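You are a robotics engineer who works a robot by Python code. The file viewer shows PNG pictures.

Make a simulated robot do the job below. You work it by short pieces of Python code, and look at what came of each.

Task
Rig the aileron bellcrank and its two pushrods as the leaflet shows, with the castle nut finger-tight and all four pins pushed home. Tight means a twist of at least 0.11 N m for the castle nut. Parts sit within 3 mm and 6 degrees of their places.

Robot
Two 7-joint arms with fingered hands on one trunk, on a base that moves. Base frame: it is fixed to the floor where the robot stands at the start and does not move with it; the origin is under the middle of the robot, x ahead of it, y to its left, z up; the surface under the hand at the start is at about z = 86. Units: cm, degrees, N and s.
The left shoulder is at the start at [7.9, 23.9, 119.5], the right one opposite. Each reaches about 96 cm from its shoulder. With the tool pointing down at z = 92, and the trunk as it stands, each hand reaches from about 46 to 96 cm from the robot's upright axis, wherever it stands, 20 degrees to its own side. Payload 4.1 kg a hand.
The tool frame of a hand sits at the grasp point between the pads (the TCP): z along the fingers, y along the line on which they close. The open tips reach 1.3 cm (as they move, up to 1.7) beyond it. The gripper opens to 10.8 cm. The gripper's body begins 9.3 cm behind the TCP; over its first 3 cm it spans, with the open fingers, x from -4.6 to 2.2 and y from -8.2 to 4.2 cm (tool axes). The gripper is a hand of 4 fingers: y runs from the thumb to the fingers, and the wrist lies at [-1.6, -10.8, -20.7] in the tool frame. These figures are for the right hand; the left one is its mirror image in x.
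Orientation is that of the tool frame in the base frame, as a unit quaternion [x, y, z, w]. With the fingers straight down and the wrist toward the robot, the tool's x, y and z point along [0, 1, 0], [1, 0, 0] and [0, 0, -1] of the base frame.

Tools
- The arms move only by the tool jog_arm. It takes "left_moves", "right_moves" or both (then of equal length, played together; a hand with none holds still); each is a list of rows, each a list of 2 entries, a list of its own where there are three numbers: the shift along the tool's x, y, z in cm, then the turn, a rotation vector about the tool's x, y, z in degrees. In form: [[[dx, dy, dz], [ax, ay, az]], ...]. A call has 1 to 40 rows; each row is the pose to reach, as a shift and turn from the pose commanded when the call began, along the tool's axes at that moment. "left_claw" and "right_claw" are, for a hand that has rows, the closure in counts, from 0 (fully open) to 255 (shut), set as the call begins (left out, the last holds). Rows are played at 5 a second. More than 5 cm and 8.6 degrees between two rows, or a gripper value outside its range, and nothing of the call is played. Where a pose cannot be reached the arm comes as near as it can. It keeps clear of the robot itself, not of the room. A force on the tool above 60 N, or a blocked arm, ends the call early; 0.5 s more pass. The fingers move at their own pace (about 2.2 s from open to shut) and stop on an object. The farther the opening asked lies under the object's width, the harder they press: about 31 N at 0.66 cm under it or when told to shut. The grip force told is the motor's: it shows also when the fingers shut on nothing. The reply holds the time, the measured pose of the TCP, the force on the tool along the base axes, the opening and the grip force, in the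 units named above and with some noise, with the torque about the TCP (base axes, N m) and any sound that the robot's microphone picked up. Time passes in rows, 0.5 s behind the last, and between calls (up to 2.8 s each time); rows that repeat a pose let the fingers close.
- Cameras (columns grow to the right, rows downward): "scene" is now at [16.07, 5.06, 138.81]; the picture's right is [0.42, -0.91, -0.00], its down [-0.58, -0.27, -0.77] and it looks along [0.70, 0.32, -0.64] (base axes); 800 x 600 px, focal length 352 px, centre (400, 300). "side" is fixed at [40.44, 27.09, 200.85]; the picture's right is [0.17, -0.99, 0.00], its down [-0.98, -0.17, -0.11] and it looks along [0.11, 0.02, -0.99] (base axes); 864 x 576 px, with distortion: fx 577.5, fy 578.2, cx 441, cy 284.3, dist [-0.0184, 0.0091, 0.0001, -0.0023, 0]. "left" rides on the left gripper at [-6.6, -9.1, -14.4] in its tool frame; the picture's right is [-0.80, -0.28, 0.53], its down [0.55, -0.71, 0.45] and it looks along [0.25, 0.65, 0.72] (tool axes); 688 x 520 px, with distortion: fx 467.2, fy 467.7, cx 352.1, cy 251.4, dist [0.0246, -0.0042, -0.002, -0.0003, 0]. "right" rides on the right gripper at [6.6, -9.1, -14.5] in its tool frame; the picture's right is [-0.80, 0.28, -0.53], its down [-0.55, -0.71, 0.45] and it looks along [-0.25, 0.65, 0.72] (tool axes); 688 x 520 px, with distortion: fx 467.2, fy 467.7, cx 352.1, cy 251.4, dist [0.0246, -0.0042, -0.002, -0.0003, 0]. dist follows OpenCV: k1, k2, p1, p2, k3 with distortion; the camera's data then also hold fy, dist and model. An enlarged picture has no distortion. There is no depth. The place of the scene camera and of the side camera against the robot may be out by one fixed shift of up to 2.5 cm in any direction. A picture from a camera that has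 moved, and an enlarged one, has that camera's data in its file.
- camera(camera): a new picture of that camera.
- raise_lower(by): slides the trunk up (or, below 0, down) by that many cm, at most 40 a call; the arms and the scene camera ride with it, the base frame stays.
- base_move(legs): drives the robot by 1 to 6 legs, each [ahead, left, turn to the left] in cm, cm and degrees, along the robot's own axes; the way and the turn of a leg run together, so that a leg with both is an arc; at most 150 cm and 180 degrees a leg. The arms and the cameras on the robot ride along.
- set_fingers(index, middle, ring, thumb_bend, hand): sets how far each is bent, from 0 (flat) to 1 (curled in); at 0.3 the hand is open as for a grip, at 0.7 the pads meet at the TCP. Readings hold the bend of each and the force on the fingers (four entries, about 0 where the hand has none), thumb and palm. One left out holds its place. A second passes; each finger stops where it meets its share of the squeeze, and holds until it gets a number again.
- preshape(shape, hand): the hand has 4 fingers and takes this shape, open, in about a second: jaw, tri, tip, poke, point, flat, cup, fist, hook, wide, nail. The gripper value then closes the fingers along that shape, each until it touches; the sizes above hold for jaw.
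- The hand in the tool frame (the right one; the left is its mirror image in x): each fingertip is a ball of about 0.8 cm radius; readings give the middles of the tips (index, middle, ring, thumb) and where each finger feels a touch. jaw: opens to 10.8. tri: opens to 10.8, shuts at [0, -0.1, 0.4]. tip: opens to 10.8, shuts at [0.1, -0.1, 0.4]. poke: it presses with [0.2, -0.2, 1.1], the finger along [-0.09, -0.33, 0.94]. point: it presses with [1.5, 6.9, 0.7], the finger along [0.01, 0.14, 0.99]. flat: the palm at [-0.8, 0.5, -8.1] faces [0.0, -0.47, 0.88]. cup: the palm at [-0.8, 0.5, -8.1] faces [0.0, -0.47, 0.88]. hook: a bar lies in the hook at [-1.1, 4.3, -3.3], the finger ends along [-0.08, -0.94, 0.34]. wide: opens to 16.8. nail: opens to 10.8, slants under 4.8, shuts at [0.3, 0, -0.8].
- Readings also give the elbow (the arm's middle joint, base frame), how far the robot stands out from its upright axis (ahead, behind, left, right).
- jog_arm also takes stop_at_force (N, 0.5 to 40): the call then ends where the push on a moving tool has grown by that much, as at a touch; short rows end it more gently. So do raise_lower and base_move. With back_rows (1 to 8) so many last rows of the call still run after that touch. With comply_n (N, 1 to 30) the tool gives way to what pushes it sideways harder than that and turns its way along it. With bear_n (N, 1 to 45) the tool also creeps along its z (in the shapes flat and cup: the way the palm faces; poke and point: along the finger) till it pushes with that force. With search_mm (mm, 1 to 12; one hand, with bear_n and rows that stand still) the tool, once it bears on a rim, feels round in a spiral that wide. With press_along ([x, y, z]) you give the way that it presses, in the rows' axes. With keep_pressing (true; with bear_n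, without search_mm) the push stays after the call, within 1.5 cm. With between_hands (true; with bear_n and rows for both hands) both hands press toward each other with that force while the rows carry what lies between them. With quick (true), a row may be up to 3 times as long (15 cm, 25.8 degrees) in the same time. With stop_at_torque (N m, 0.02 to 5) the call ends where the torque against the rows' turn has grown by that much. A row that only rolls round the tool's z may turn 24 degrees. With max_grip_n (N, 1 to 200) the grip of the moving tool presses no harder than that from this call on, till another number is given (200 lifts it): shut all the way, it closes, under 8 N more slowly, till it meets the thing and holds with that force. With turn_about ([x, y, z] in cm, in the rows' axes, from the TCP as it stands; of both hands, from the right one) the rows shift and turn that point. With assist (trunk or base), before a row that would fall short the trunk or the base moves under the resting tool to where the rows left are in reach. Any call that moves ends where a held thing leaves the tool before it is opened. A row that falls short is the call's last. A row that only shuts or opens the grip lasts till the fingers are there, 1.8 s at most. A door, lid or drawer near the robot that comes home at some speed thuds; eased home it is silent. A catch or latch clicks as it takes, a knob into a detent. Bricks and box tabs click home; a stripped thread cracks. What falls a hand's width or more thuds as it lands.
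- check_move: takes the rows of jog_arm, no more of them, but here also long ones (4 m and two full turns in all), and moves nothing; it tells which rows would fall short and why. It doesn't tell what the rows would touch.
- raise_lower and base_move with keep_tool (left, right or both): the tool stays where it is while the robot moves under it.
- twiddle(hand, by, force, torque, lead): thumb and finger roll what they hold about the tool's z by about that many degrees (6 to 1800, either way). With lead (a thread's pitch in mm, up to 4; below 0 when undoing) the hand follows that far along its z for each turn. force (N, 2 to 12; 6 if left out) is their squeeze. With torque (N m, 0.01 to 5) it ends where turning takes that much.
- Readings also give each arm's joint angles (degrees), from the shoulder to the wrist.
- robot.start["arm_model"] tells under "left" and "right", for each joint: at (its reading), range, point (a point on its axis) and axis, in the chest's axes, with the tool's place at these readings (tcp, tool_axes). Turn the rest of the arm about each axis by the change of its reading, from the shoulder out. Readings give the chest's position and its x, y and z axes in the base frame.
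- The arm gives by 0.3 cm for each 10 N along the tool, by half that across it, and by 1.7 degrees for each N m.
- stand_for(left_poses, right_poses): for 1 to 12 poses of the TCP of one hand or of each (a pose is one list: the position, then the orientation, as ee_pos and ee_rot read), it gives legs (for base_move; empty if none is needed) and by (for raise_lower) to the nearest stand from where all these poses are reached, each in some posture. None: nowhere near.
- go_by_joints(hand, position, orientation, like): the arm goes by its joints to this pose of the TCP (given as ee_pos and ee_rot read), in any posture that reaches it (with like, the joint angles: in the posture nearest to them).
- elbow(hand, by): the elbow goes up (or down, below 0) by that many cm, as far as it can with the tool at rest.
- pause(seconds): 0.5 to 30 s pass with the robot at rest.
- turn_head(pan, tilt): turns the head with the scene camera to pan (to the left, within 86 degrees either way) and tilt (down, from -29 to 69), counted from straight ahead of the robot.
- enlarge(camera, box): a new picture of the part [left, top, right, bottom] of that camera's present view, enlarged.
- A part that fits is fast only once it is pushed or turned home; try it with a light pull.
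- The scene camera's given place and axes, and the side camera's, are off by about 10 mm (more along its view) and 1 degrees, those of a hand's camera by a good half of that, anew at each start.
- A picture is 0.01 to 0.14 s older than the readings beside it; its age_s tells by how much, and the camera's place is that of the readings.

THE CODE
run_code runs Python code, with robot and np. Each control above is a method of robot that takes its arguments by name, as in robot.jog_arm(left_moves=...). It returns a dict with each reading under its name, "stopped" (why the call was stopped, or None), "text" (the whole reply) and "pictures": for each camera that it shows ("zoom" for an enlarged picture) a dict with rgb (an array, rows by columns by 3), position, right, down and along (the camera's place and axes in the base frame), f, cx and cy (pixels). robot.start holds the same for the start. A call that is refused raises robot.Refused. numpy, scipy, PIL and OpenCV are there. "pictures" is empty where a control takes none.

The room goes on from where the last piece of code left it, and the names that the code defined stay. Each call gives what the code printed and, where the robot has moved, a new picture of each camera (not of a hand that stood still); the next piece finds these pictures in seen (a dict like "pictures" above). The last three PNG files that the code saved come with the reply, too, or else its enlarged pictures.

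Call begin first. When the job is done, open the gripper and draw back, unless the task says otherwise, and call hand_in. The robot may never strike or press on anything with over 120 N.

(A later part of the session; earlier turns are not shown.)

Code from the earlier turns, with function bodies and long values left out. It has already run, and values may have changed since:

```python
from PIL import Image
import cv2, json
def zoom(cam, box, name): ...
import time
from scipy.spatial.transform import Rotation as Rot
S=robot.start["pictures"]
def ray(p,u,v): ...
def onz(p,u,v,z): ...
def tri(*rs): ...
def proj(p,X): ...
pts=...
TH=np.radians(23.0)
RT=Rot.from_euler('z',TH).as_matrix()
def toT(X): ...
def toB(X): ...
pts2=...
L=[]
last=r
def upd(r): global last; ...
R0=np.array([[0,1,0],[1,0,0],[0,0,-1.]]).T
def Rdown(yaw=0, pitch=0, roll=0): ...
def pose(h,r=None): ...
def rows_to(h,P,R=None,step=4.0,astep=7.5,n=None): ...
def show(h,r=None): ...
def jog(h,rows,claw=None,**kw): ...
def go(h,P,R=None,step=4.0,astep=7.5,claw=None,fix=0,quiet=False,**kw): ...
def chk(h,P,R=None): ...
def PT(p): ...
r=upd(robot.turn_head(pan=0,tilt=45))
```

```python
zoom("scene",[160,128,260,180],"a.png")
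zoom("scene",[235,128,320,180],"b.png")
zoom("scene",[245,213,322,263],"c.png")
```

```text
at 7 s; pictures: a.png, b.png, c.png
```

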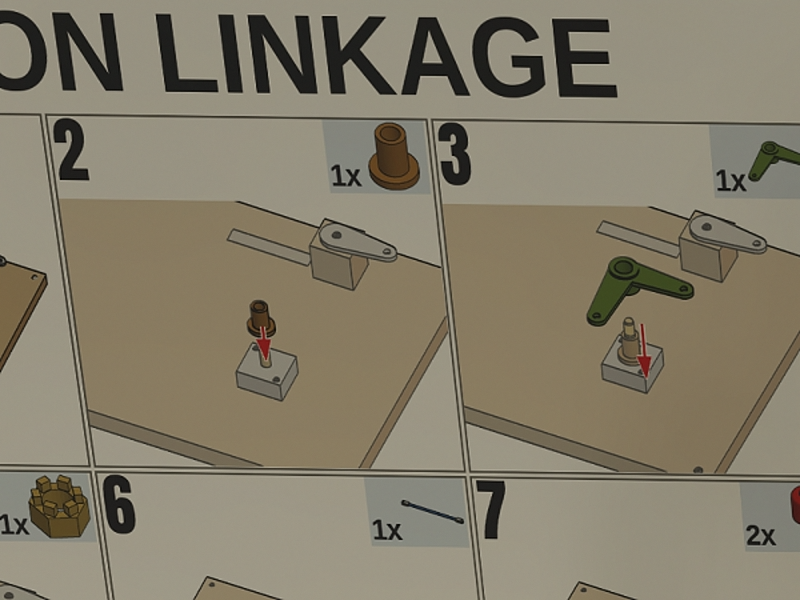

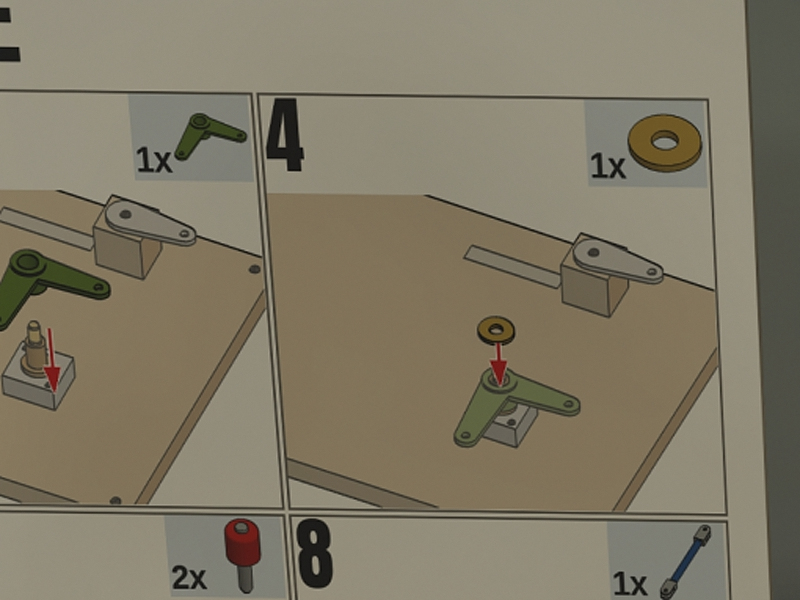

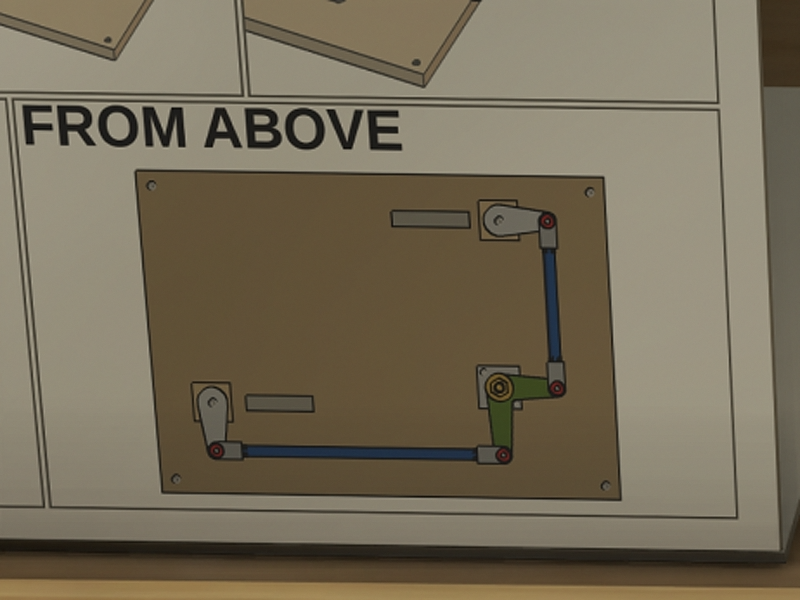

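```python
def chk(h,P,R=None,pr=True):
    rows=rows_to(h,P,R,8,15)
    r=robot.check_move(**{h+'_moves':rows})
    if pr: print(r['text'])
    return r
r=chk('right',[55.5,7.5,95],Rdown(0)); print(r.keys())
for yaw in (-45,0,30,60,90,120):
    for nm,P in (('stud',[55.5,7.5,92]),('front',[48.4,7.5,94]),('bush',[65.4,-33.7,87]),('wash',[53,-26.2,87])):
        print(yaw,nm,chk('right',P,Rdown(yaw),False)['text'][:200].replace('\n',' '))
```

```text
every row is in reach
right fingertips at the last pose, as now bent (base frame): [[53.4, 31.9, 94.7], [54.2, 30.2, 94.7], [54.9, 28.5, 95.1], [42.7, 25.6, 94.9]]
dict_keys(['stopped', 'text', 'every row is in reach', 'right fingertips at the last pose, as now bent (base frame)', 'pictures'])
-45 stud every row is in reach right fingertips at the last pose, as now bent (base frame): [[54.1, 27.2, 91.7], [53.5, 25.4, 91.7], [52.8, 23.7, 92.1], [42.2, 30.3, 92.0]]
-45 front every row is in reach right fingertips at the last pose, as now bent (base frame): [[47.5, 24.4, 93.7], [46.9, 22.6, 93.7], [46.2, 21.0, 94.1], [35.6, 27.5, 94.0]]
-45 bush every row is in reach right fingertips at the last pose, as now bent (base frame): [[79.3, -6.9, 86.7], [78.6, -8.7, 86.7], [78.0, -10.3, 87.1], [67.3, -3.8, 86.9]]
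-45 wash every row is in reach right fingertips at the last pose, as now bent (base frame): [[64.9, -4.8, 86.7], [64.3, -6.6, 86.7], [63.6, -8.3, 87.1], [53.0, -1.7, 86.9]]
0 stud every row is in reach right fingertips at the last pose, as now bent (base frame): [[53.4, 31.9, 91.7], [54.2, 30.2, 91.7], [54.9, 28.5, 92.1], [42.7, 25.6, 91.9]]
0 front every row is in reach right fingertips at the last pose, as now bent (base frame): [[46.8, 29.1, 93.7], [47.7, 27.4, 93.7], [48.4, 25.7, 94.1], [36.2, 22.9, 94.0]]
0 bush every row is in reach right fingertips at the last pose, as now bent (base frame): [[78.5, -2.2, 86.7], [79.4, -3.9, 86.7], [80.1, -5.6, 87.1], [67.9, -8.4, 86.9]]
0 wash every row is in reach right fingertips at the last pose, as now bent (base frame): [[64.2, -0.1, 86.7], [65.0, -1.8, 86.7], [65.7, -3.5, 87.1], [53.6, -6.4, 86.9]]
30 stud every row is in reach right fingertips at the last pose, as now bent (base frame): [[51.0, 34.1, 91.7], [52.6, 33.0, 91.7], [54.1, 31.9, 92.1], [45.0, 23.4, 91.9]]
30 front every row is in reach right fingertips at the last pose, as now bent (base frame): [[44.5, 31.3, 93.8], [46.1, 30.2, 93.8], [47.5, 29.2, 94.1], [38.4, 20.6, 94.0]]
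30 bush right hand would fall short: row 6 (row 6: joint 7 at its end (1 is at the shoulder); short by 5.4 cm and 3.0 degrees; another posture of the arm reaches the last pose; with assist the robot looks for
30 wash every row is in reach right fingertips at the last pose, as now bent (base frame): [[61.9, 2.1, 86.7], [63.5, 1.0, 86.7], [64.9, -0.1, 87.1], [55.8, -8.6, 86.9]]
60 stud every row is in reach right fingertips at the last pose, as now bent (base frame): [[47.9, 34.8, 91.8], [49.8, 34.7, 91.7], [51.6, 34.5, 92.1], [48.0, 22.5, 91.9]]
60 front every row is in reach right fingertips at the last pose, as now bent (base frame): [[41.4, 32.1, 93.8], [43.3, 31.9, 93.8], [45.1, 31.7, 94.2], [41.5, 19.8, 93.9]]
60 bush right hand would fall short: row 4, 5, 6 (row 4: joint 7 at its end (1 is at the shoulder); short by 1.9 cm and 4.0 degrees; another posture of the arm reaches the last pose; with assist the robot loo
60 wash right hand would fall short: row 5, 6 (row 5: joint 7 at its end (1 is at the shoulder); short by 3.3 cm and 5.0 degrees; another posture of the arm reaches the last pose; with assist the robot looks 
90 stud right hand would fall short: row 5, 6 (row 5: joint 7 at its end (1 is at the shoulder); short by 3.7 cm and 10.0 degrees; another posture of the arm reaches the last pose; with assist the robot looks
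90 front right hand would fall short: row 6 (row 6: joint 7 at its end (1 is at the shoulder); short by 5.1 cm and 16.0 degrees; another posture of the arm reaches the last pose; with assist the robot looks fo
90 bush right hand would fall short: row 3, 4, 5, 6 (row 3: joint 7 at its end (1 is at the shoulder); short by 1.1 cm and 3.0 degrees; another posture of the arm reaches the last pose; with assist the robot 
90 wash right hand would fall short: row 4, 5, 6 (row 4: joint 7 at its end (1 is at the shoulder); short by 4.9 cm and 10.0 degrees; another posture of the arm reaches the last pose; with assist the robot lo
120 stud right hand would fall short: row 5, 6, 7, 8 (row 5: joint 7 at its end (1 is at the shoulder); short by 3.2 cm and 12.0 degrees; another posture of the arm reaches the last pose; with assist the robot
120 front right hand would fall short: row 5, 6, 7, 8 (row 5: joint 7 at its end (1 is at the shoulder); short by 1.7 cm and 7.0 degrees; another posture of the arm reaches the last pose; with assist the robot 
120 bush right hand would fall short: row 4, 5, 6, 7, 8 (row 4: joint 7 at its end (1 is at the shoulder); short by 5.6 cm and 14.0 degrees; another posture of the arm reaches the last pose; with assist the ro
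120 wash right hand would fall short: row 4, 5, 6, 7, 8 (row 4: joint 7 at its end (1 is at the shoulder); short by 2.7 cm and 8.0 degrees; another posture of the arm reaches the last pose; with assist the rob
at 7 s; pictures: scene, side
```

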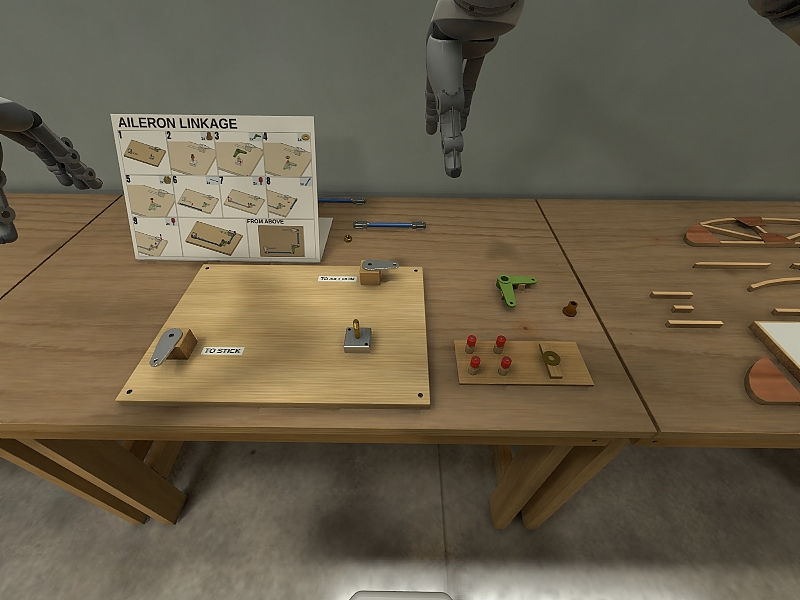

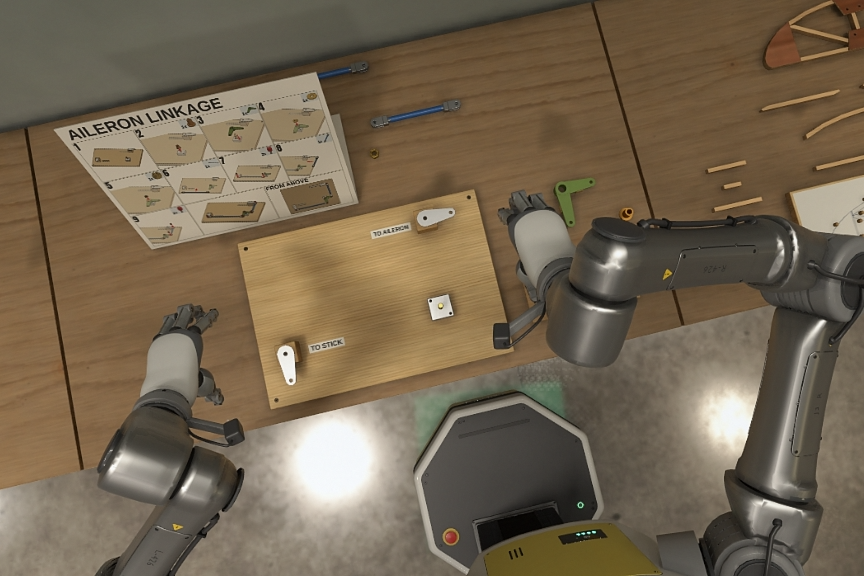

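```python
AM=robot.start['arm_model']
def fk(h,q,r=None,full=False):
    r=r or last
    m=AM[h]; M=np.eye(4); pts_=[]
    for i in range(7):
        a=np.array(m['axis'][i]); a=a/np.linalg.norm(a); p=np.array(m['point'][i])
        pts_.append((M@np.r_[p,1])[:3])
        Rj=Rot.from_rotvec(a*np.radians(q[i]-m['at'][i])).as_matrix()
        J=np.eye(4);J[:3,:3]=Rj;J[:3,3]=p-Rj@p
        M=M@J
    C=np.array(r['chest axes']).T; c=np.array(r['chest position'])
    P=RT.T@(c+C@(M@np.r_[m['tcp'],1])[:3]); R=RT.T@C@M[:3,:3]@np.array(m['tool_axes']).T
    if full: return P,R,[RT.T@(c+C@x) for x in pts_]
    return P,R
print(fk('right',last['right_joint angles'])[0],pose('right')[0])
print(fk('right',[95.2,44.6,-48.5,102.4,71,-105.8,71]))
def quatB(R): return Rot.from_matrix(RT@R).as_quat().tolist()
try:
    r=upd(robot.go_by_joints(hand='right',position=toB([54,-20,120]).tolist(),orientation=quatB(Rdown(20)),like=[50,70,-10,115,71,-95,50]))
    print(r['text'])
except robot.Refused as e: print('refused',e)
```

```text
[ 55.752  -3.353 121.193] [ 56.027  -3.293 120.94 ]
(array([ 65.589,  -7.564, 128.73 ]), array([[-0.001,  1.   ,  0.003],
       [ 1.   ,  0.001,  0.001],
       [ 0.001,  0.003, -1.   ]]))
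time: 12.7
left_ee_pos: [31.35, 59.6, 114.88]
left_ee_rot: [0.55, 0.835, -0.001, 0.001]
left_ft_force: [-0.5, -0.1, 0.5]
left_wrist_torque: [0.01, 0.04, 0.01]
left_grip_width: 10.8
left_grasp_force: 0.1
left_shape: jaw
left_bend: [0.3, 0.3, 0.3, 0.3]
left_finger forces: [0.0, 0.1, 0.0, 0.0, 0.1, 0.0]
left_fingertips: [[-0.96, 6.12, 0.37], [1.1, 6.23, 0.41], [2.75, 6.2, 0.05], [0.69, -6.09, 0.17]]
left_joint angles: [24.7, 81.8, 6.7, 130.5, 77.3, -92.1, 45.6]
left_elbow: [-7.77, 62.53, 117.39]
right_ee_pos: [57.54, 2.77, 120.11]
right_ee_rot: [0.399, 0.917, -0.001, -0.001]
right_ft_force: [-0.3, -0.2, -0.4]
right_wrist_torque: [-0.04, 0.04, 0.0]
right_grip_width: 10.8
right_grasp_force: 0.0
right_shape: jaw
right_bend: [0.3, 0.3, 0.3, 0.3]
right_finger forces: [0.1, 0.1, 0.1, 0.1, 0.0, 0.1]
right_fingertips: [[0.88, 6.08, 0.53], [-1.05, 6.21, 0.39], [-2.87, 6.19, 0.01], [-0.7, -6.09, 0.21]]
right_joint angles: [68.9, 68.3, -28.5, 134.1, 82.7, -95.4, 57.2]
right_elbow: [51.78, -35.52, 123.2]
trunk travel left (down, up): [-70.0, 24.0]
robot x, y, heading: [-0.22, 0.04, 23.1]
stands out: [62.3, 28.9, 68.9, 60.7]
chest position: [0.27, 0.24, 119.6]
chest axes: [[0.9194, 0.3933, -0.0032], [-0.3933, 0.9194, -0.0006], [0.0027, 0.0018, 1.0]]
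head pan, tilt: [-0.1, 45.0]
at 13 s; pictures: scene, right, side
```

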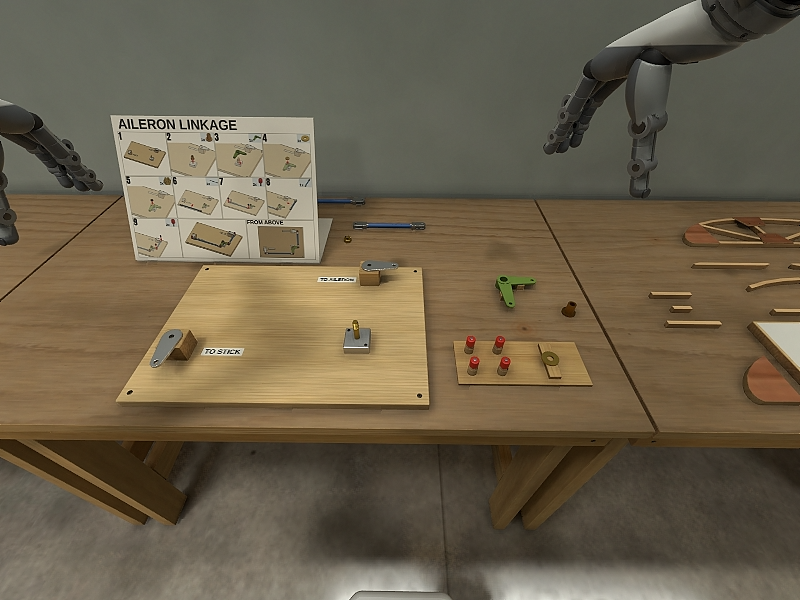

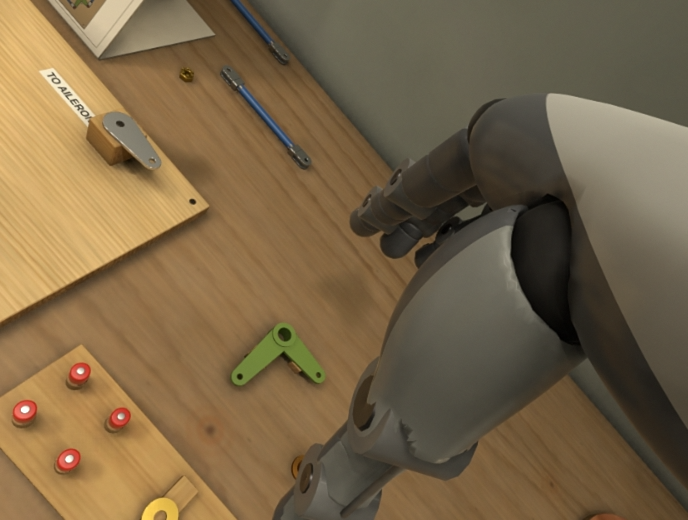

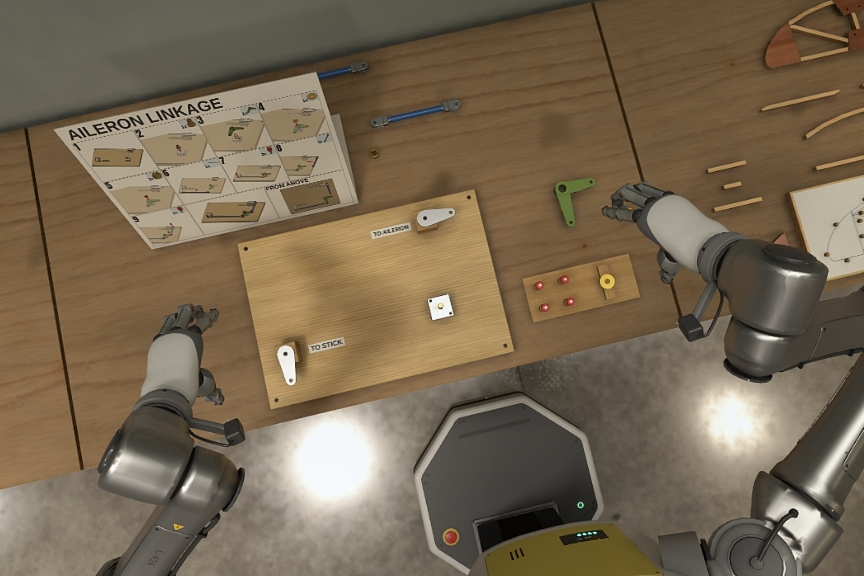

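```python
sc=PT(seen['scene']); sd=PT(seen['side'])
F0={'cFR':((419.5,395.5),(505,346)),'cBR':((416,270),(468,197)),'cBL':((206.5,269),(246,249)),'cFL':((129,392.5),(276.5,400)),
's1':((348,330),(431.5,300.5)),'s2':((365,343),(450.5,313)),'apiv':((369,265),(425.5,218)),'spiv':((173.5,335.5),(286,353.5)),
'p1':((470,339),(540,285)),'p2':((499,339),(564,279)),'p3':((474,359.5),(545,307)),'p4':((505,360),(570.5,301))}
FT={}
for k,(a,b) in F0.items():
    X,e=tri(ray(sc,*a),ray(sd,*b)); FT[k]=X; print(k,X,round(e[0],2))
SZ={'scene':(800,600),'side':(864,576),'left':(688,520),'right':(688,520)}
def snap(cam):
    return PT(robot.camera(camera=cam)['pictures'][cam])
def zoomat(cam,uv,half):
    W,H=SZ[cam]; hw=half*W/H
    l=min(max(uv[0]-hw,0),W-2*hw); t=min(max(uv[1]-half,0),H-2*half)
    p=PT(robot.enlarge(camera=cam,box=[int(l),int(t),int(l+2*hw),int(t+2*half)])['pictures']['zoom']); p['cam']=cam
    return p
def corr(p,cam):
    # apply mount correction
    d=CAL.get(cam)
    if d is None: return p
    Rc=np.array([p['right'],p['down'],p['along']]).T
    q=dict(p); q['position']=p['position']+Rc@d[:3]
    R2=Rc@Rot.from_rotvec(d[3:6]).as_matrix()
    q['right'],q['down'],q['along']=R2.T
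    return q
CAL={}
def detect(p,k,uv,rad,search):
    img=p['rgb'].astype(np.float32)
    if k[0]=='p':
        red=((img[...,0]>1.9*img[...,1])&(img[...,0]>1.9*img[...,2])&(img[...,0]>40)).astype(np.uint8)
        red=cv2.morphologyEx(red,cv2.MORPH_CLOSE,np.ones((3,3)))
        m=1-red
    else:
        g=cv2.GaussianBlur(img[...,1],(0,0),1.0)
        ks=int(rad*3.2)|1
        bg=cv2.morphologyEx(g,cv2.MORPH_CLOSE,cv2.getStructuringElement(cv2.MORPH_ELLIPSE,(ks,ks)))
        m=(g<0.6*bg).astype(np.uint8)
        m=cv2.morphologyEx(m,cv2.MORPH_CLOSE,np.ones((5,5)))
    cs,_=cv2.findContours(m,cv2.RETR_LIST,cv2.CHAIN_APPROX_NONE)
    best=None
    for c in cs:
        if len(c)<12: continue
        c=cv2.convexHull(c); A=cv2.contourArea(c)
        if len(c)<6 or not(0.25*np.pi*rad**2<A<1.8*np.pi*rad**2): continue
        (x,y),(a,b),an=cv2.fitEllipse(c)
        if abs(A/(np.pi*a*b/4)-1)>0.06 or not(0.7<max(a,b)/2/rad<1.35): continue
        M=cv2.moments(c); x,y=M['m10']/M['m00'],M['m01']/M['m00']
        dd=np.hypot(x-uv[0],y-uv[1])
        if dd<search and (best is None or dd<best[0]): best=(dd,x+.5,y+.5,max(a,b)/2)
    return best
OBS=[]; VID=[0]
def collect(cam,keys=None,tol=1.6):
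    base=snap(cam); W,H=SZ[cam]; tiles=[]; VID[0]+=1
    cb=corr(base,cam)
    for k in (keys or FT):
        X=FT[k]; dep=(X-cb['position'])@cb['along']
        if dep<5: continue
        if np.degrees(np.arccos(dep/np.linalg.norm(X-cb['position'])))>58: continue
        uv=proj(cb,X)
        if not(8<uv[0]<W-8 and 8<uv[1]<H-8): continue
        half=max(H/12,3.0*base['f']/dep)
        z=zoomat(cam,uv,half); cz=corr(z,cam); u2=proj(cz,X); s=z['f']/dep
        rad=(0.27 if k[0]=='p' else 0.37)*s
        b=detect(z,k,u2,rad,tol*s)
        im=z['rgb'].copy()
        if b:
            OBS.append(dict(cam=cam,k=k,uv=(b[1],b[2]),p={a:v for a,v in z.items() if a!='rgb'},vid=VID[0],rad=b[3]/s))
            cv2.drawMarker(im,(int(b[1]),int(b[2])),(0,255,0),cv2.MARKER_CROSS,int(rad),1); c=(b[1],b[2])
        else: c=u2
        n=int(1.3*s); t=cv2.getRectSubPix(im,(2*n,2*n),(float(c[0]),float(c[1]))); t=cv2.resize(t,(96,96),interpolation=cv2.INTER_AREA)
        cv2.putText(t,k+('' if b else '?'),(2,12),0,.45,(255,255,255),1); tiles.append(t)
    return tiles
def montage(rows,name,w=12):
    T=[t for r in rows for t in r]
    if not T: return
    while len(T)%w: T.append(np.zeros_like(T[0]))
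    Image.fromarray(np.vstack([np.hstack(T[i:i+w]) for i in range(0,len(T),w)])).save(name)
t0=time.time()
rows=[collect('side'),collect('scene'),collect('right'),collect('left')]
montage(rows,'a.png'); print(time.time()-t0,[(o['cam'],o['k'],round(o['rad'],2)) for o in OBS])
```

```text
cFR [45.386 -3.108 86.996] 0.1
cBR [76.027 -3.268 87.334] 0.11
cBL [75.669 42.403 87.935] 0.26
cFL [45.271 42.409 88.37 ] 0.44
s1 [57.142  9.131 89.373] 0.36
s2 [53.971  5.981 89.63 ] 0.21
apiv [72.832  6.419 91.432] 0.16
spiv [53.498 37.659 92.229] 0.2
p1 [ 55.325 -12.366  89.023] 0.14
p2 [ 55.376 -17.381  88.96 ] 0.01
p3 [ 50.935 -12.332  89.043] 0.05
p4 [ 50.916 -17.522  88.937] 0.01
42.81002712249756 [('side', 'cFR', np.float64(0.42)), ('side', 'cBR', np.float64(0.41)), ('side', 'cBL', np.float64(0.41)), ('side', 'cFL', np.float64(0.41)), ('side', 's1', np.float64(0.29)), ('side', 's2', np.float64(0.29)), ('side', 'apiv', np.float64(0.41)), ('side', 'spiv', np.float64(0.41)), ('side', 'p1', np.float64(0.28)), ('side', 'p2', np.float64(0.28)), ('side', 'p3', np.float64(0.29)), ('side', 'p4', np.float64(0.29)), ('scene', 'cFR', np.float64(0.42)), ('scene', 'cBR', np.float64(0.41)), ('scene', 'cBL', np.float64(0.45)), ('scene', 's1', np.float64(0.29)), ('scene', 's2', np.float64(0.29)), ('scene', 'apiv', np.float64(0.4)), ('scene', 'spiv', np.float64(0.48))]
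at 13 s; pictures: a.png
```

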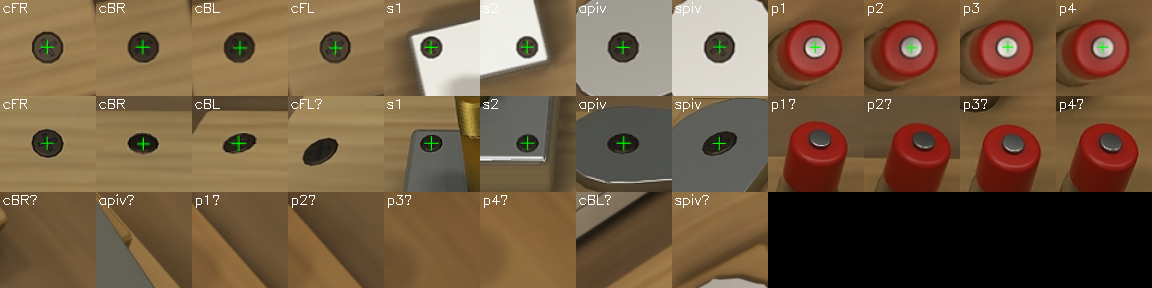

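```python
pr=snap('right'); pl=snap('left')
man=[(pr,'cBR',(193,202)),(pr,'apiv',(120,124)),(pr,'p1',(79,372)),(pr,'p2',(120,417)),(pr,'p3',(25,411)),(pr,'p4',(68,458)),(pl,'cBL',(423,260)),(pl,'spiv',(576,427))]
from scipy.optimize import least_squares
def res(x): 
    return np.concatenate([proj(p,FT[k]+x)-uv for p,k,uv in man])
s=least_squares(res,np.zeros(3)); print(s.x,s.fun.round(1))
for p,k,uv in man: print(k,onz(p,*uv,FT[k][2])-FT[k])
```

```text
[-2.008  1.967  0.006] [  1.8   3.3   1.7   3.6   1.6   5.1   0.5   4.6   1.    3.6   2.2   7.2  -8.7   2.8 -16.3   1.7]
cBR [-1.895  2.414  0.   ]
apiv [-1.87   2.413  0.   ]
p1 [-1.845  2.397  0.   ]
p2 [-1.809  2.293  0.   ]
p3 [-1.904  2.238  0.   ]
p4 [-1.81  2.51  0.  ]
cBL [-2.319  0.96   0.   ]
spiv [-2.353  0.951  0.   ]
at 13 s; pictures: none, as the robot has not moved
```

```python
SH=np.array([-2.0,2.1,0])
for k in FT: FT[k]=FT[k]+SH
def cam_in_tool(h):
    p=snap(h); P,R=pose(h)
    return R.T@(p['position']-P), R.T@np.array([p['right'],p['down'],p['along']]).T
upd(robot.pause(seconds=0.5))
CT={h:cam_in_tool(h) for h in ('left','right')}
print(CT)
def look_pose(h,R,X,dist,uv=None):
    if uv is None: uv=(210,280) if h=='right' else (480,280)
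    c,Rc=CT[h]; d=np.array([(uv[0]-352.1)/467.2,(uv[1]-251.4)/467.7,1]); d/=np.linalg.norm(d)
    return np.array(X,float)-R@(c+Rc@d*dist)
rows=[collect('right',tol=2)]
for yaw,pit,X,d in ((20,0,[53,-2,88],42),(60,0,[56,0,88],42)):
    R=Rdown(yaw,pit); P=look_pose('right',R,X,d); print(P)
    c=chk('right',P,R,False); print(c['text'][:60])
    if 'every row' in c['text'] and P[2]>99:
        go('right',P,R); upd(robot.pause(seconds=0.5)); rows.append(collect('right',tol=2))
montage(rows,'a.png')
```

```text
{'left': (array([ -6.398,  -9.097, -14.547]), array([[-0.797,  0.549,  0.25 ],
       [-0.284, -0.707,  0.647],
       [ 0.532,  0.445,  0.72 ]])), 'right': (array([  6.64 ,  -9.159, -14.299]), array([[-0.798, -0.55 , -0.248],
       [ 0.284, -0.705,  0.65 ],
       [-0.532,  0.448,  0.718]]))}
[ 43.72  -10.76  110.114]
right hand would fall short: row 2, 3 (row 2: joint 4, 6 at 
[ 54.522 -12.675 110.114]
every row is in reach
right fingertips at the last pose, as 
right T [ 54.25 -12.44 109.93] ypr [59.9  0.2 -0.2] F [ 0.7  0.4 -0.1] tq [-0.01 -0.02 -0.01] w 10.8 gf 0.1 stop None
at 15 s; pictures: scene, right, side, a.png
```

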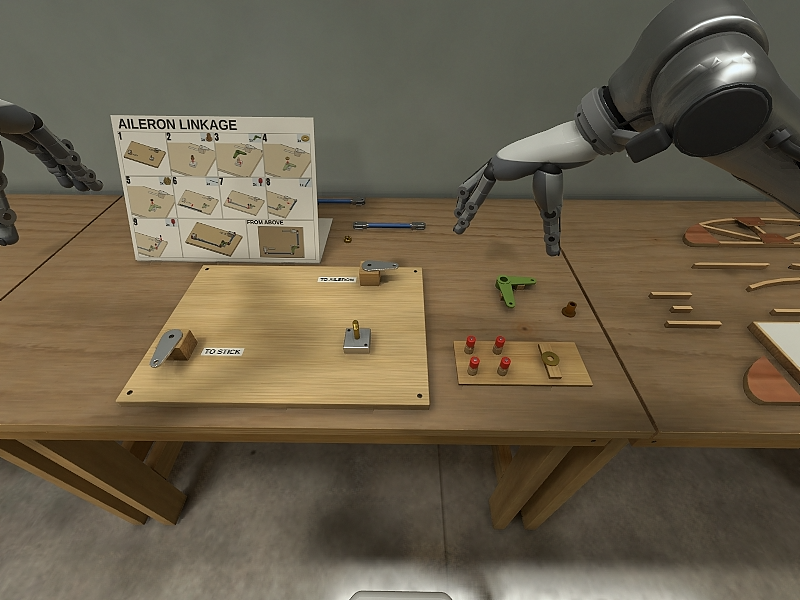

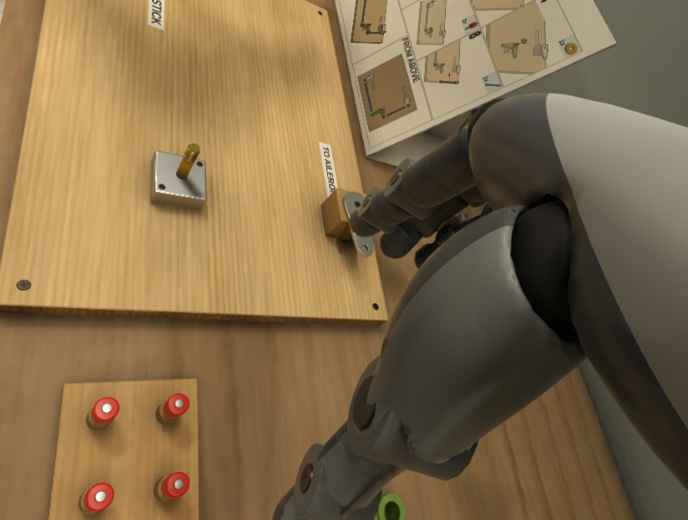

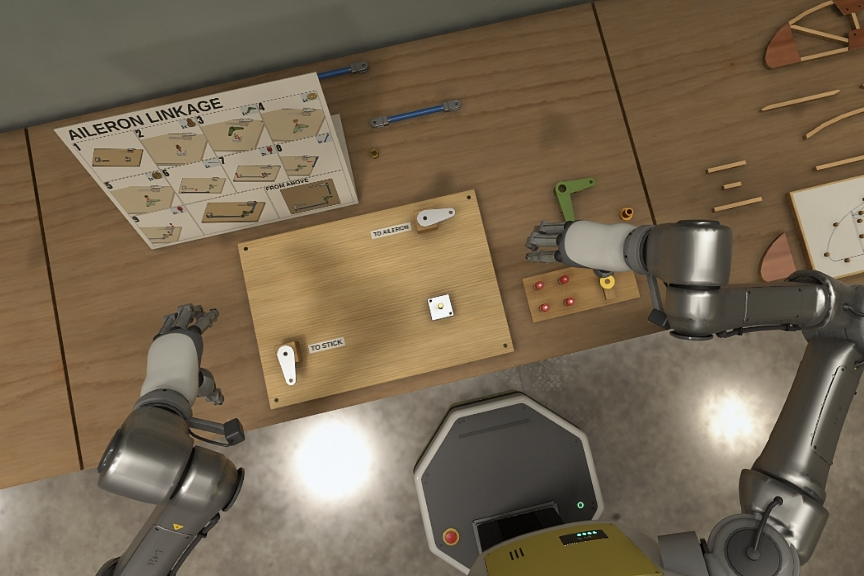

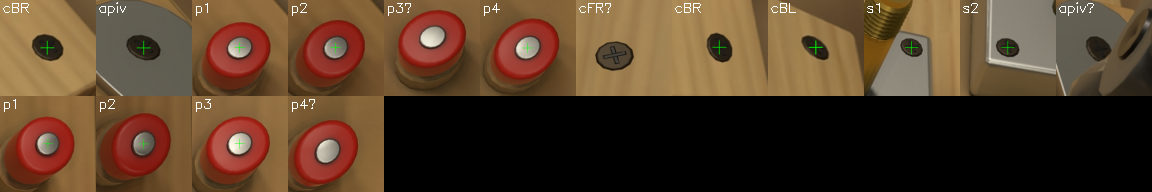

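```python
LOG=[]
def calview(h,R,X,d,uv=None,minz=100):
    P=look_pose(h,R,X,d,uv); 
    c=chk(h,P,R,False)
    if 'every row' in c['text'] and P[2]>minz:
        go(h,P,R); upd(robot.pause(seconds=0.5)); 
        p=snap(h); Pm,Rm=pose(h); LOG.append((h,Pm,Rm,p['position'],np.array([p['right'],p['down'],p['along']]).T))
        return collect(h,tol=2)
    print('skip',P,c['text'][:100]); return []
rows=[]
rows.append(calview('right',Rdown(100,0),[58,4,88],38))
rows.append(calview('right',Rdown(75,0),[53,-10,88],33))
rows.append(calview('right',Rdown(70,-20),[56,6,88],36))
rows.append(calview('right',Rdown(60,20),[56,6,88],40))
rows.append(calview('right',Rdown(30,0),[62,8,88],36))
rows.append(calview('right',Rdown(0,0),[66,6,88],40,(200,220)))
montage(rows,'a.png')
for h,Pm,Rm,c,Rc in LOG: print(Rm.T@(c-Pm), c-Pm-Rm@np.array([6.6,-9.1,-14.5]), Rot.from_matrix(CT[h][1].T@Rm.T@Rc).as_rotvec(degrees=True))
```

```text
right T [ 64.79  -4.93 106.79] ypr [100.1   0.1  -0.3] F [ 0.2 -0.5 -0.1] tq [ 0.01 -0.    0.  ] w 10.8 gf 0.0 stop None
right T [ 56.44 -18.58 102.21] ypr [75.  -0.1  0.1] F [-0.3  0.5  0.5] tq [0.02 0.01 0.01] w 10.8 gf 0.2 stop None
right T [ 56.1   -8.68 101.17] ypr [ 69.7 -20.2  -0.1] F [-0.1 -0.6  0.3] tq [-0.01 -0.03 -0.02] w 10.8 gf 0.1 stop None
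right T [ 58.81   0.55 110.36] ypr [60.4 20.4  0.1] F [-0.3  0.   0.6] tq [ 0.01 -0.    0.01] w 10.8 gf 0.0 stop None
right T [ 57.08  -0.95 104.85] ypr [29.8 -0.1  0.1] F [-0.   0.4 -0.3] tq [ 0.04 -0.01  0.  ] w 10.8 gf 0.1 stop None
right T [ 52.1   -2.48 106.54] ypr [ 0.3 -0.2  0.1] F [0.3 0.7 0.1] tq [ 0.01  0.01 -0.04] w 10.8 gf 0.0 stop None
[  6.498  -9.111 -14.324] [ 0.104  0.006 -0.176] [ 0.123 -0.022  0.006]
[  6.41   -9.266 -14.389] [ 0.141 -0.209 -0.111] [-0.009 -0.082  0.052]
[  6.55   -9.1   -14.351] [ 0.065  0.03  -0.14 ] [-0.051 -0.102  0.127]
[  6.489  -9.009 -14.251] [ 0.096 -0.056 -0.265] [ 0.001 -0.063 -0.032]
[  6.746  -9.196 -14.538] [-0.156  0.078  0.039] [ 0.001 -0.036 -0.033]
[  6.678  -9.173 -14.418] [-0.073  0.078 -0.082] [-0.026  0.088 -0.057]
at 28 s; pictures: scene, right, side, a.png
```

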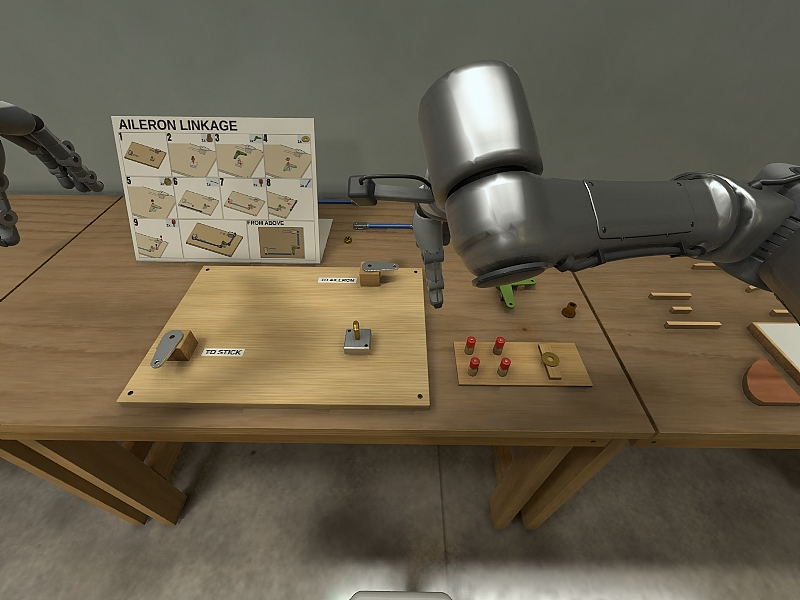

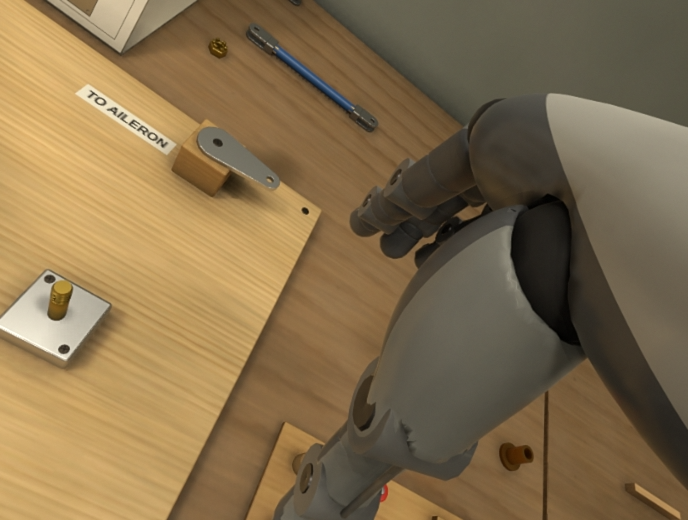

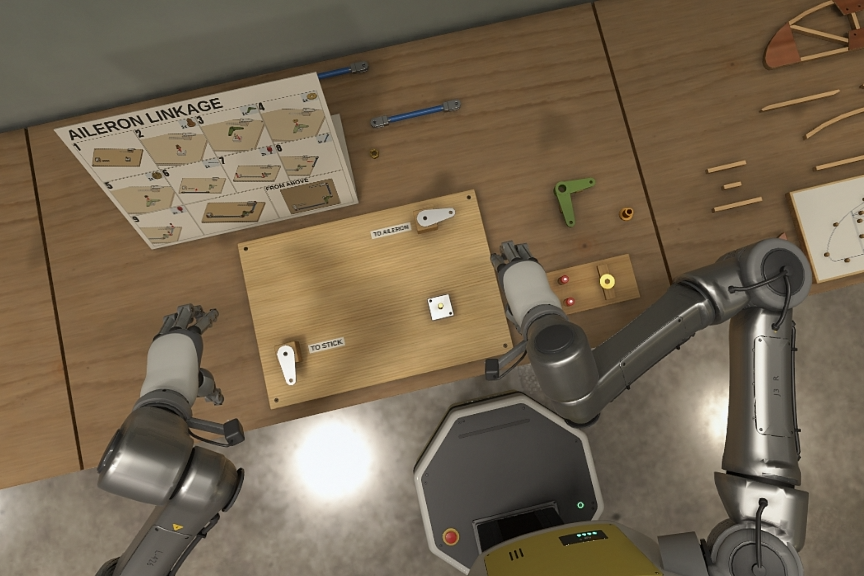

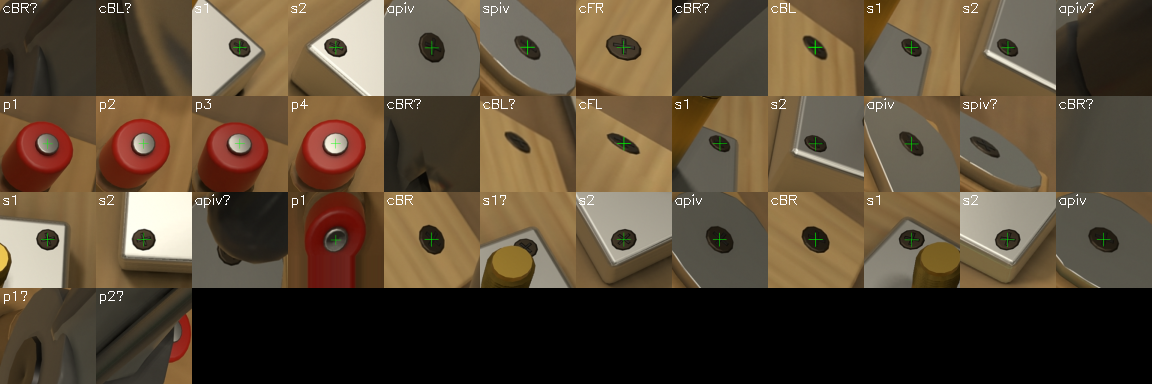

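```python
go('right',[52,-22,110],Rdown(30))
rows=[collect('left',tol=2.5)]
rows.append(calview('left',Rdown(-30,0),[58,20,88],45,(520,280)))
rows.append(calview('left',Rdown(-70,0),[55,6,88],40))
rows.append(calview('left',Rdown(-85,-20),[54,4,88],36))
rows.append(calview('left',Rdown(-50,15),[54,8,88],36))
montage(rows,'a.png')
def bundle(obs,perview=0.0):
    keys=sorted({o['k'] for o in obs}); cams=['right','left','scene','side']
    def unpack(x):
        return {c:x[6*i:6*i+6] for i,c in enumerate(cams)},{k:x[24+3*i:27+3*i] for i,k in enumerate(keys)}
    def res(x):
        C,F=unpack(x); out=[]
        for o in obs:
            p=o['p']; d=C[o['cam']]; Rc=np.array([p['right'],p['down'],p['along']]).T
            c=(Rc@Rot.from_rotvec(d[3:]).as_matrix()).T@(F[o['k']]-p['position']-Rc@d[:3])
            out+= [((o['uv'][0]-p['cx'])/p['f']*c[2]-c[0]),((o['uv'][1]-p['cy'])/p['f']*c[2]-c[1])]
        for c in cams: out+=list(C[c][:3]*0.002)+list(C[c][3:]*0.1)
        return np.array(out)
    x0=np.r_[np.zeros(24),np.concatenate([FT[k] for k in keys])]
    s=least_squares(res,x0); s=least_squares(res,s.x,loss='soft_l1',f_scale=0.03)
    C,F=unpack(s.x); e=s.fun[:2*len(obs)].reshape(-1,2)
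    return C,F,e
C,F,e=bundle(OBS)
for c in C: print(c,C[c][:3],np.degrees(C[c][3:]))
for k in F: print(k,F[k])
for v in sorted({o['vid'] for o in OBS}):
    ii=[i for i,o in enumerate(OBS) if o['vid']==v]; print(v,OBS[ii[0]]['cam'],len(ii),e[ii].mean(0),np.abs(e[ii]).max(0))
```

```text
right T [ 51.65 -21.96 109.87] ypr [29.7  0.   0. ] F [-0.3 -0.6 -0.3] tq [-0.03 -0.01 -0.01] w 10.8 gf 0.1 stop None
left T [ 50.75  31.69 113.05] ypr [-29.9  -0.1   0.1] F [0.5 0.3 1. ] tq [-0.01 -0.01  0.04] w 10.8 gf 0.1 stop None
left T [ 54.82  17.88 108.03] ypr [-70.1   0.1   0. ] F [ 0.3 -0.4  0.8] tq [-0.02 -0.05 -0.01] w 10.8 gf 0.0 stop None
left T [ 56.7   18.42 100.32] ypr [-85.1 -20.4  -0.1] F [-0.  -1.1 -0.1] tq [ 0.01 -0.   -0.02] w 10.8 gf 0.1 stop None
left T [ 54.3   14.27 106.36] ypr [-50.1  15.    0.1] F [ 0.4 -0.5  0. ] tq [-0.03  0.01  0.02] w 10.8 gf 0.1 stop None
right [0.405 0.239 0.315] [-0.194 -0.237 -0.396]
left [-0.159  0.386  0.348] [ 0.148  0.308 -0.507]
scene [-0.755  1.908  0.147] [ 0.65  -0.474 -0.87 ]
side [-1.38   2.168  1.041] [-0.077  0.29  -0.656]
apiv [70.531  7.867 91.725]
cBL [73.202 43.285 87.701]
cBR [73.683 -1.651 87.65 ]
cFL [43.291 42.996 87.644]
cFR [43.649 -1.998 87.66 ]
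p1 [ 53.441 -10.891  89.979]
p2 [ 53.513 -15.876  89.815]
p3 [ 49.026 -10.983  89.987]
p4 [ 49.094 -15.887  89.735]
s1 [55.152 10.276 89.448]
s2 [51.975  7.047 89.457]
spiv [51.238 38.581 91.845]
1 side 12 [-0.006  0.001] [0.1   0.046]
2 scene 7 [0.    0.003] [0.068 0.051]
5 right 5 [-0.091 -0.059] [0.113 0.085]
6 right 7 [0.003 0.065] [0.04  0.089]
7 right 4 [ 0.012 -0.086] [0.027 0.137]
8 right 8 [-0.012  0.012] [0.035 0.036]
9 right 4 [ 0.043 -0.016] [0.074 0.048]
10 right 3 [0.122 0.028] [0.165 0.062]
11 right 3 [-0.059 -0.09 ] [0.116 0.121]
12 right 4 [0.023 0.024] [0.042 0.041]
13 left 2 [-0.007 -0.009] [0.029 0.023]
14 left 4 [-0.008  0.05 ] [0.014 0.077]
15 left 7 [-0.036 -0.138] [0.096 0.336]
16 left 7 [0.267 0.515] [1.105 1.909]
17 left 6 [ 0.049 -0.005] [0.088 0.042]
at 39 s; pictures: scene, right, left, side, a.png
```

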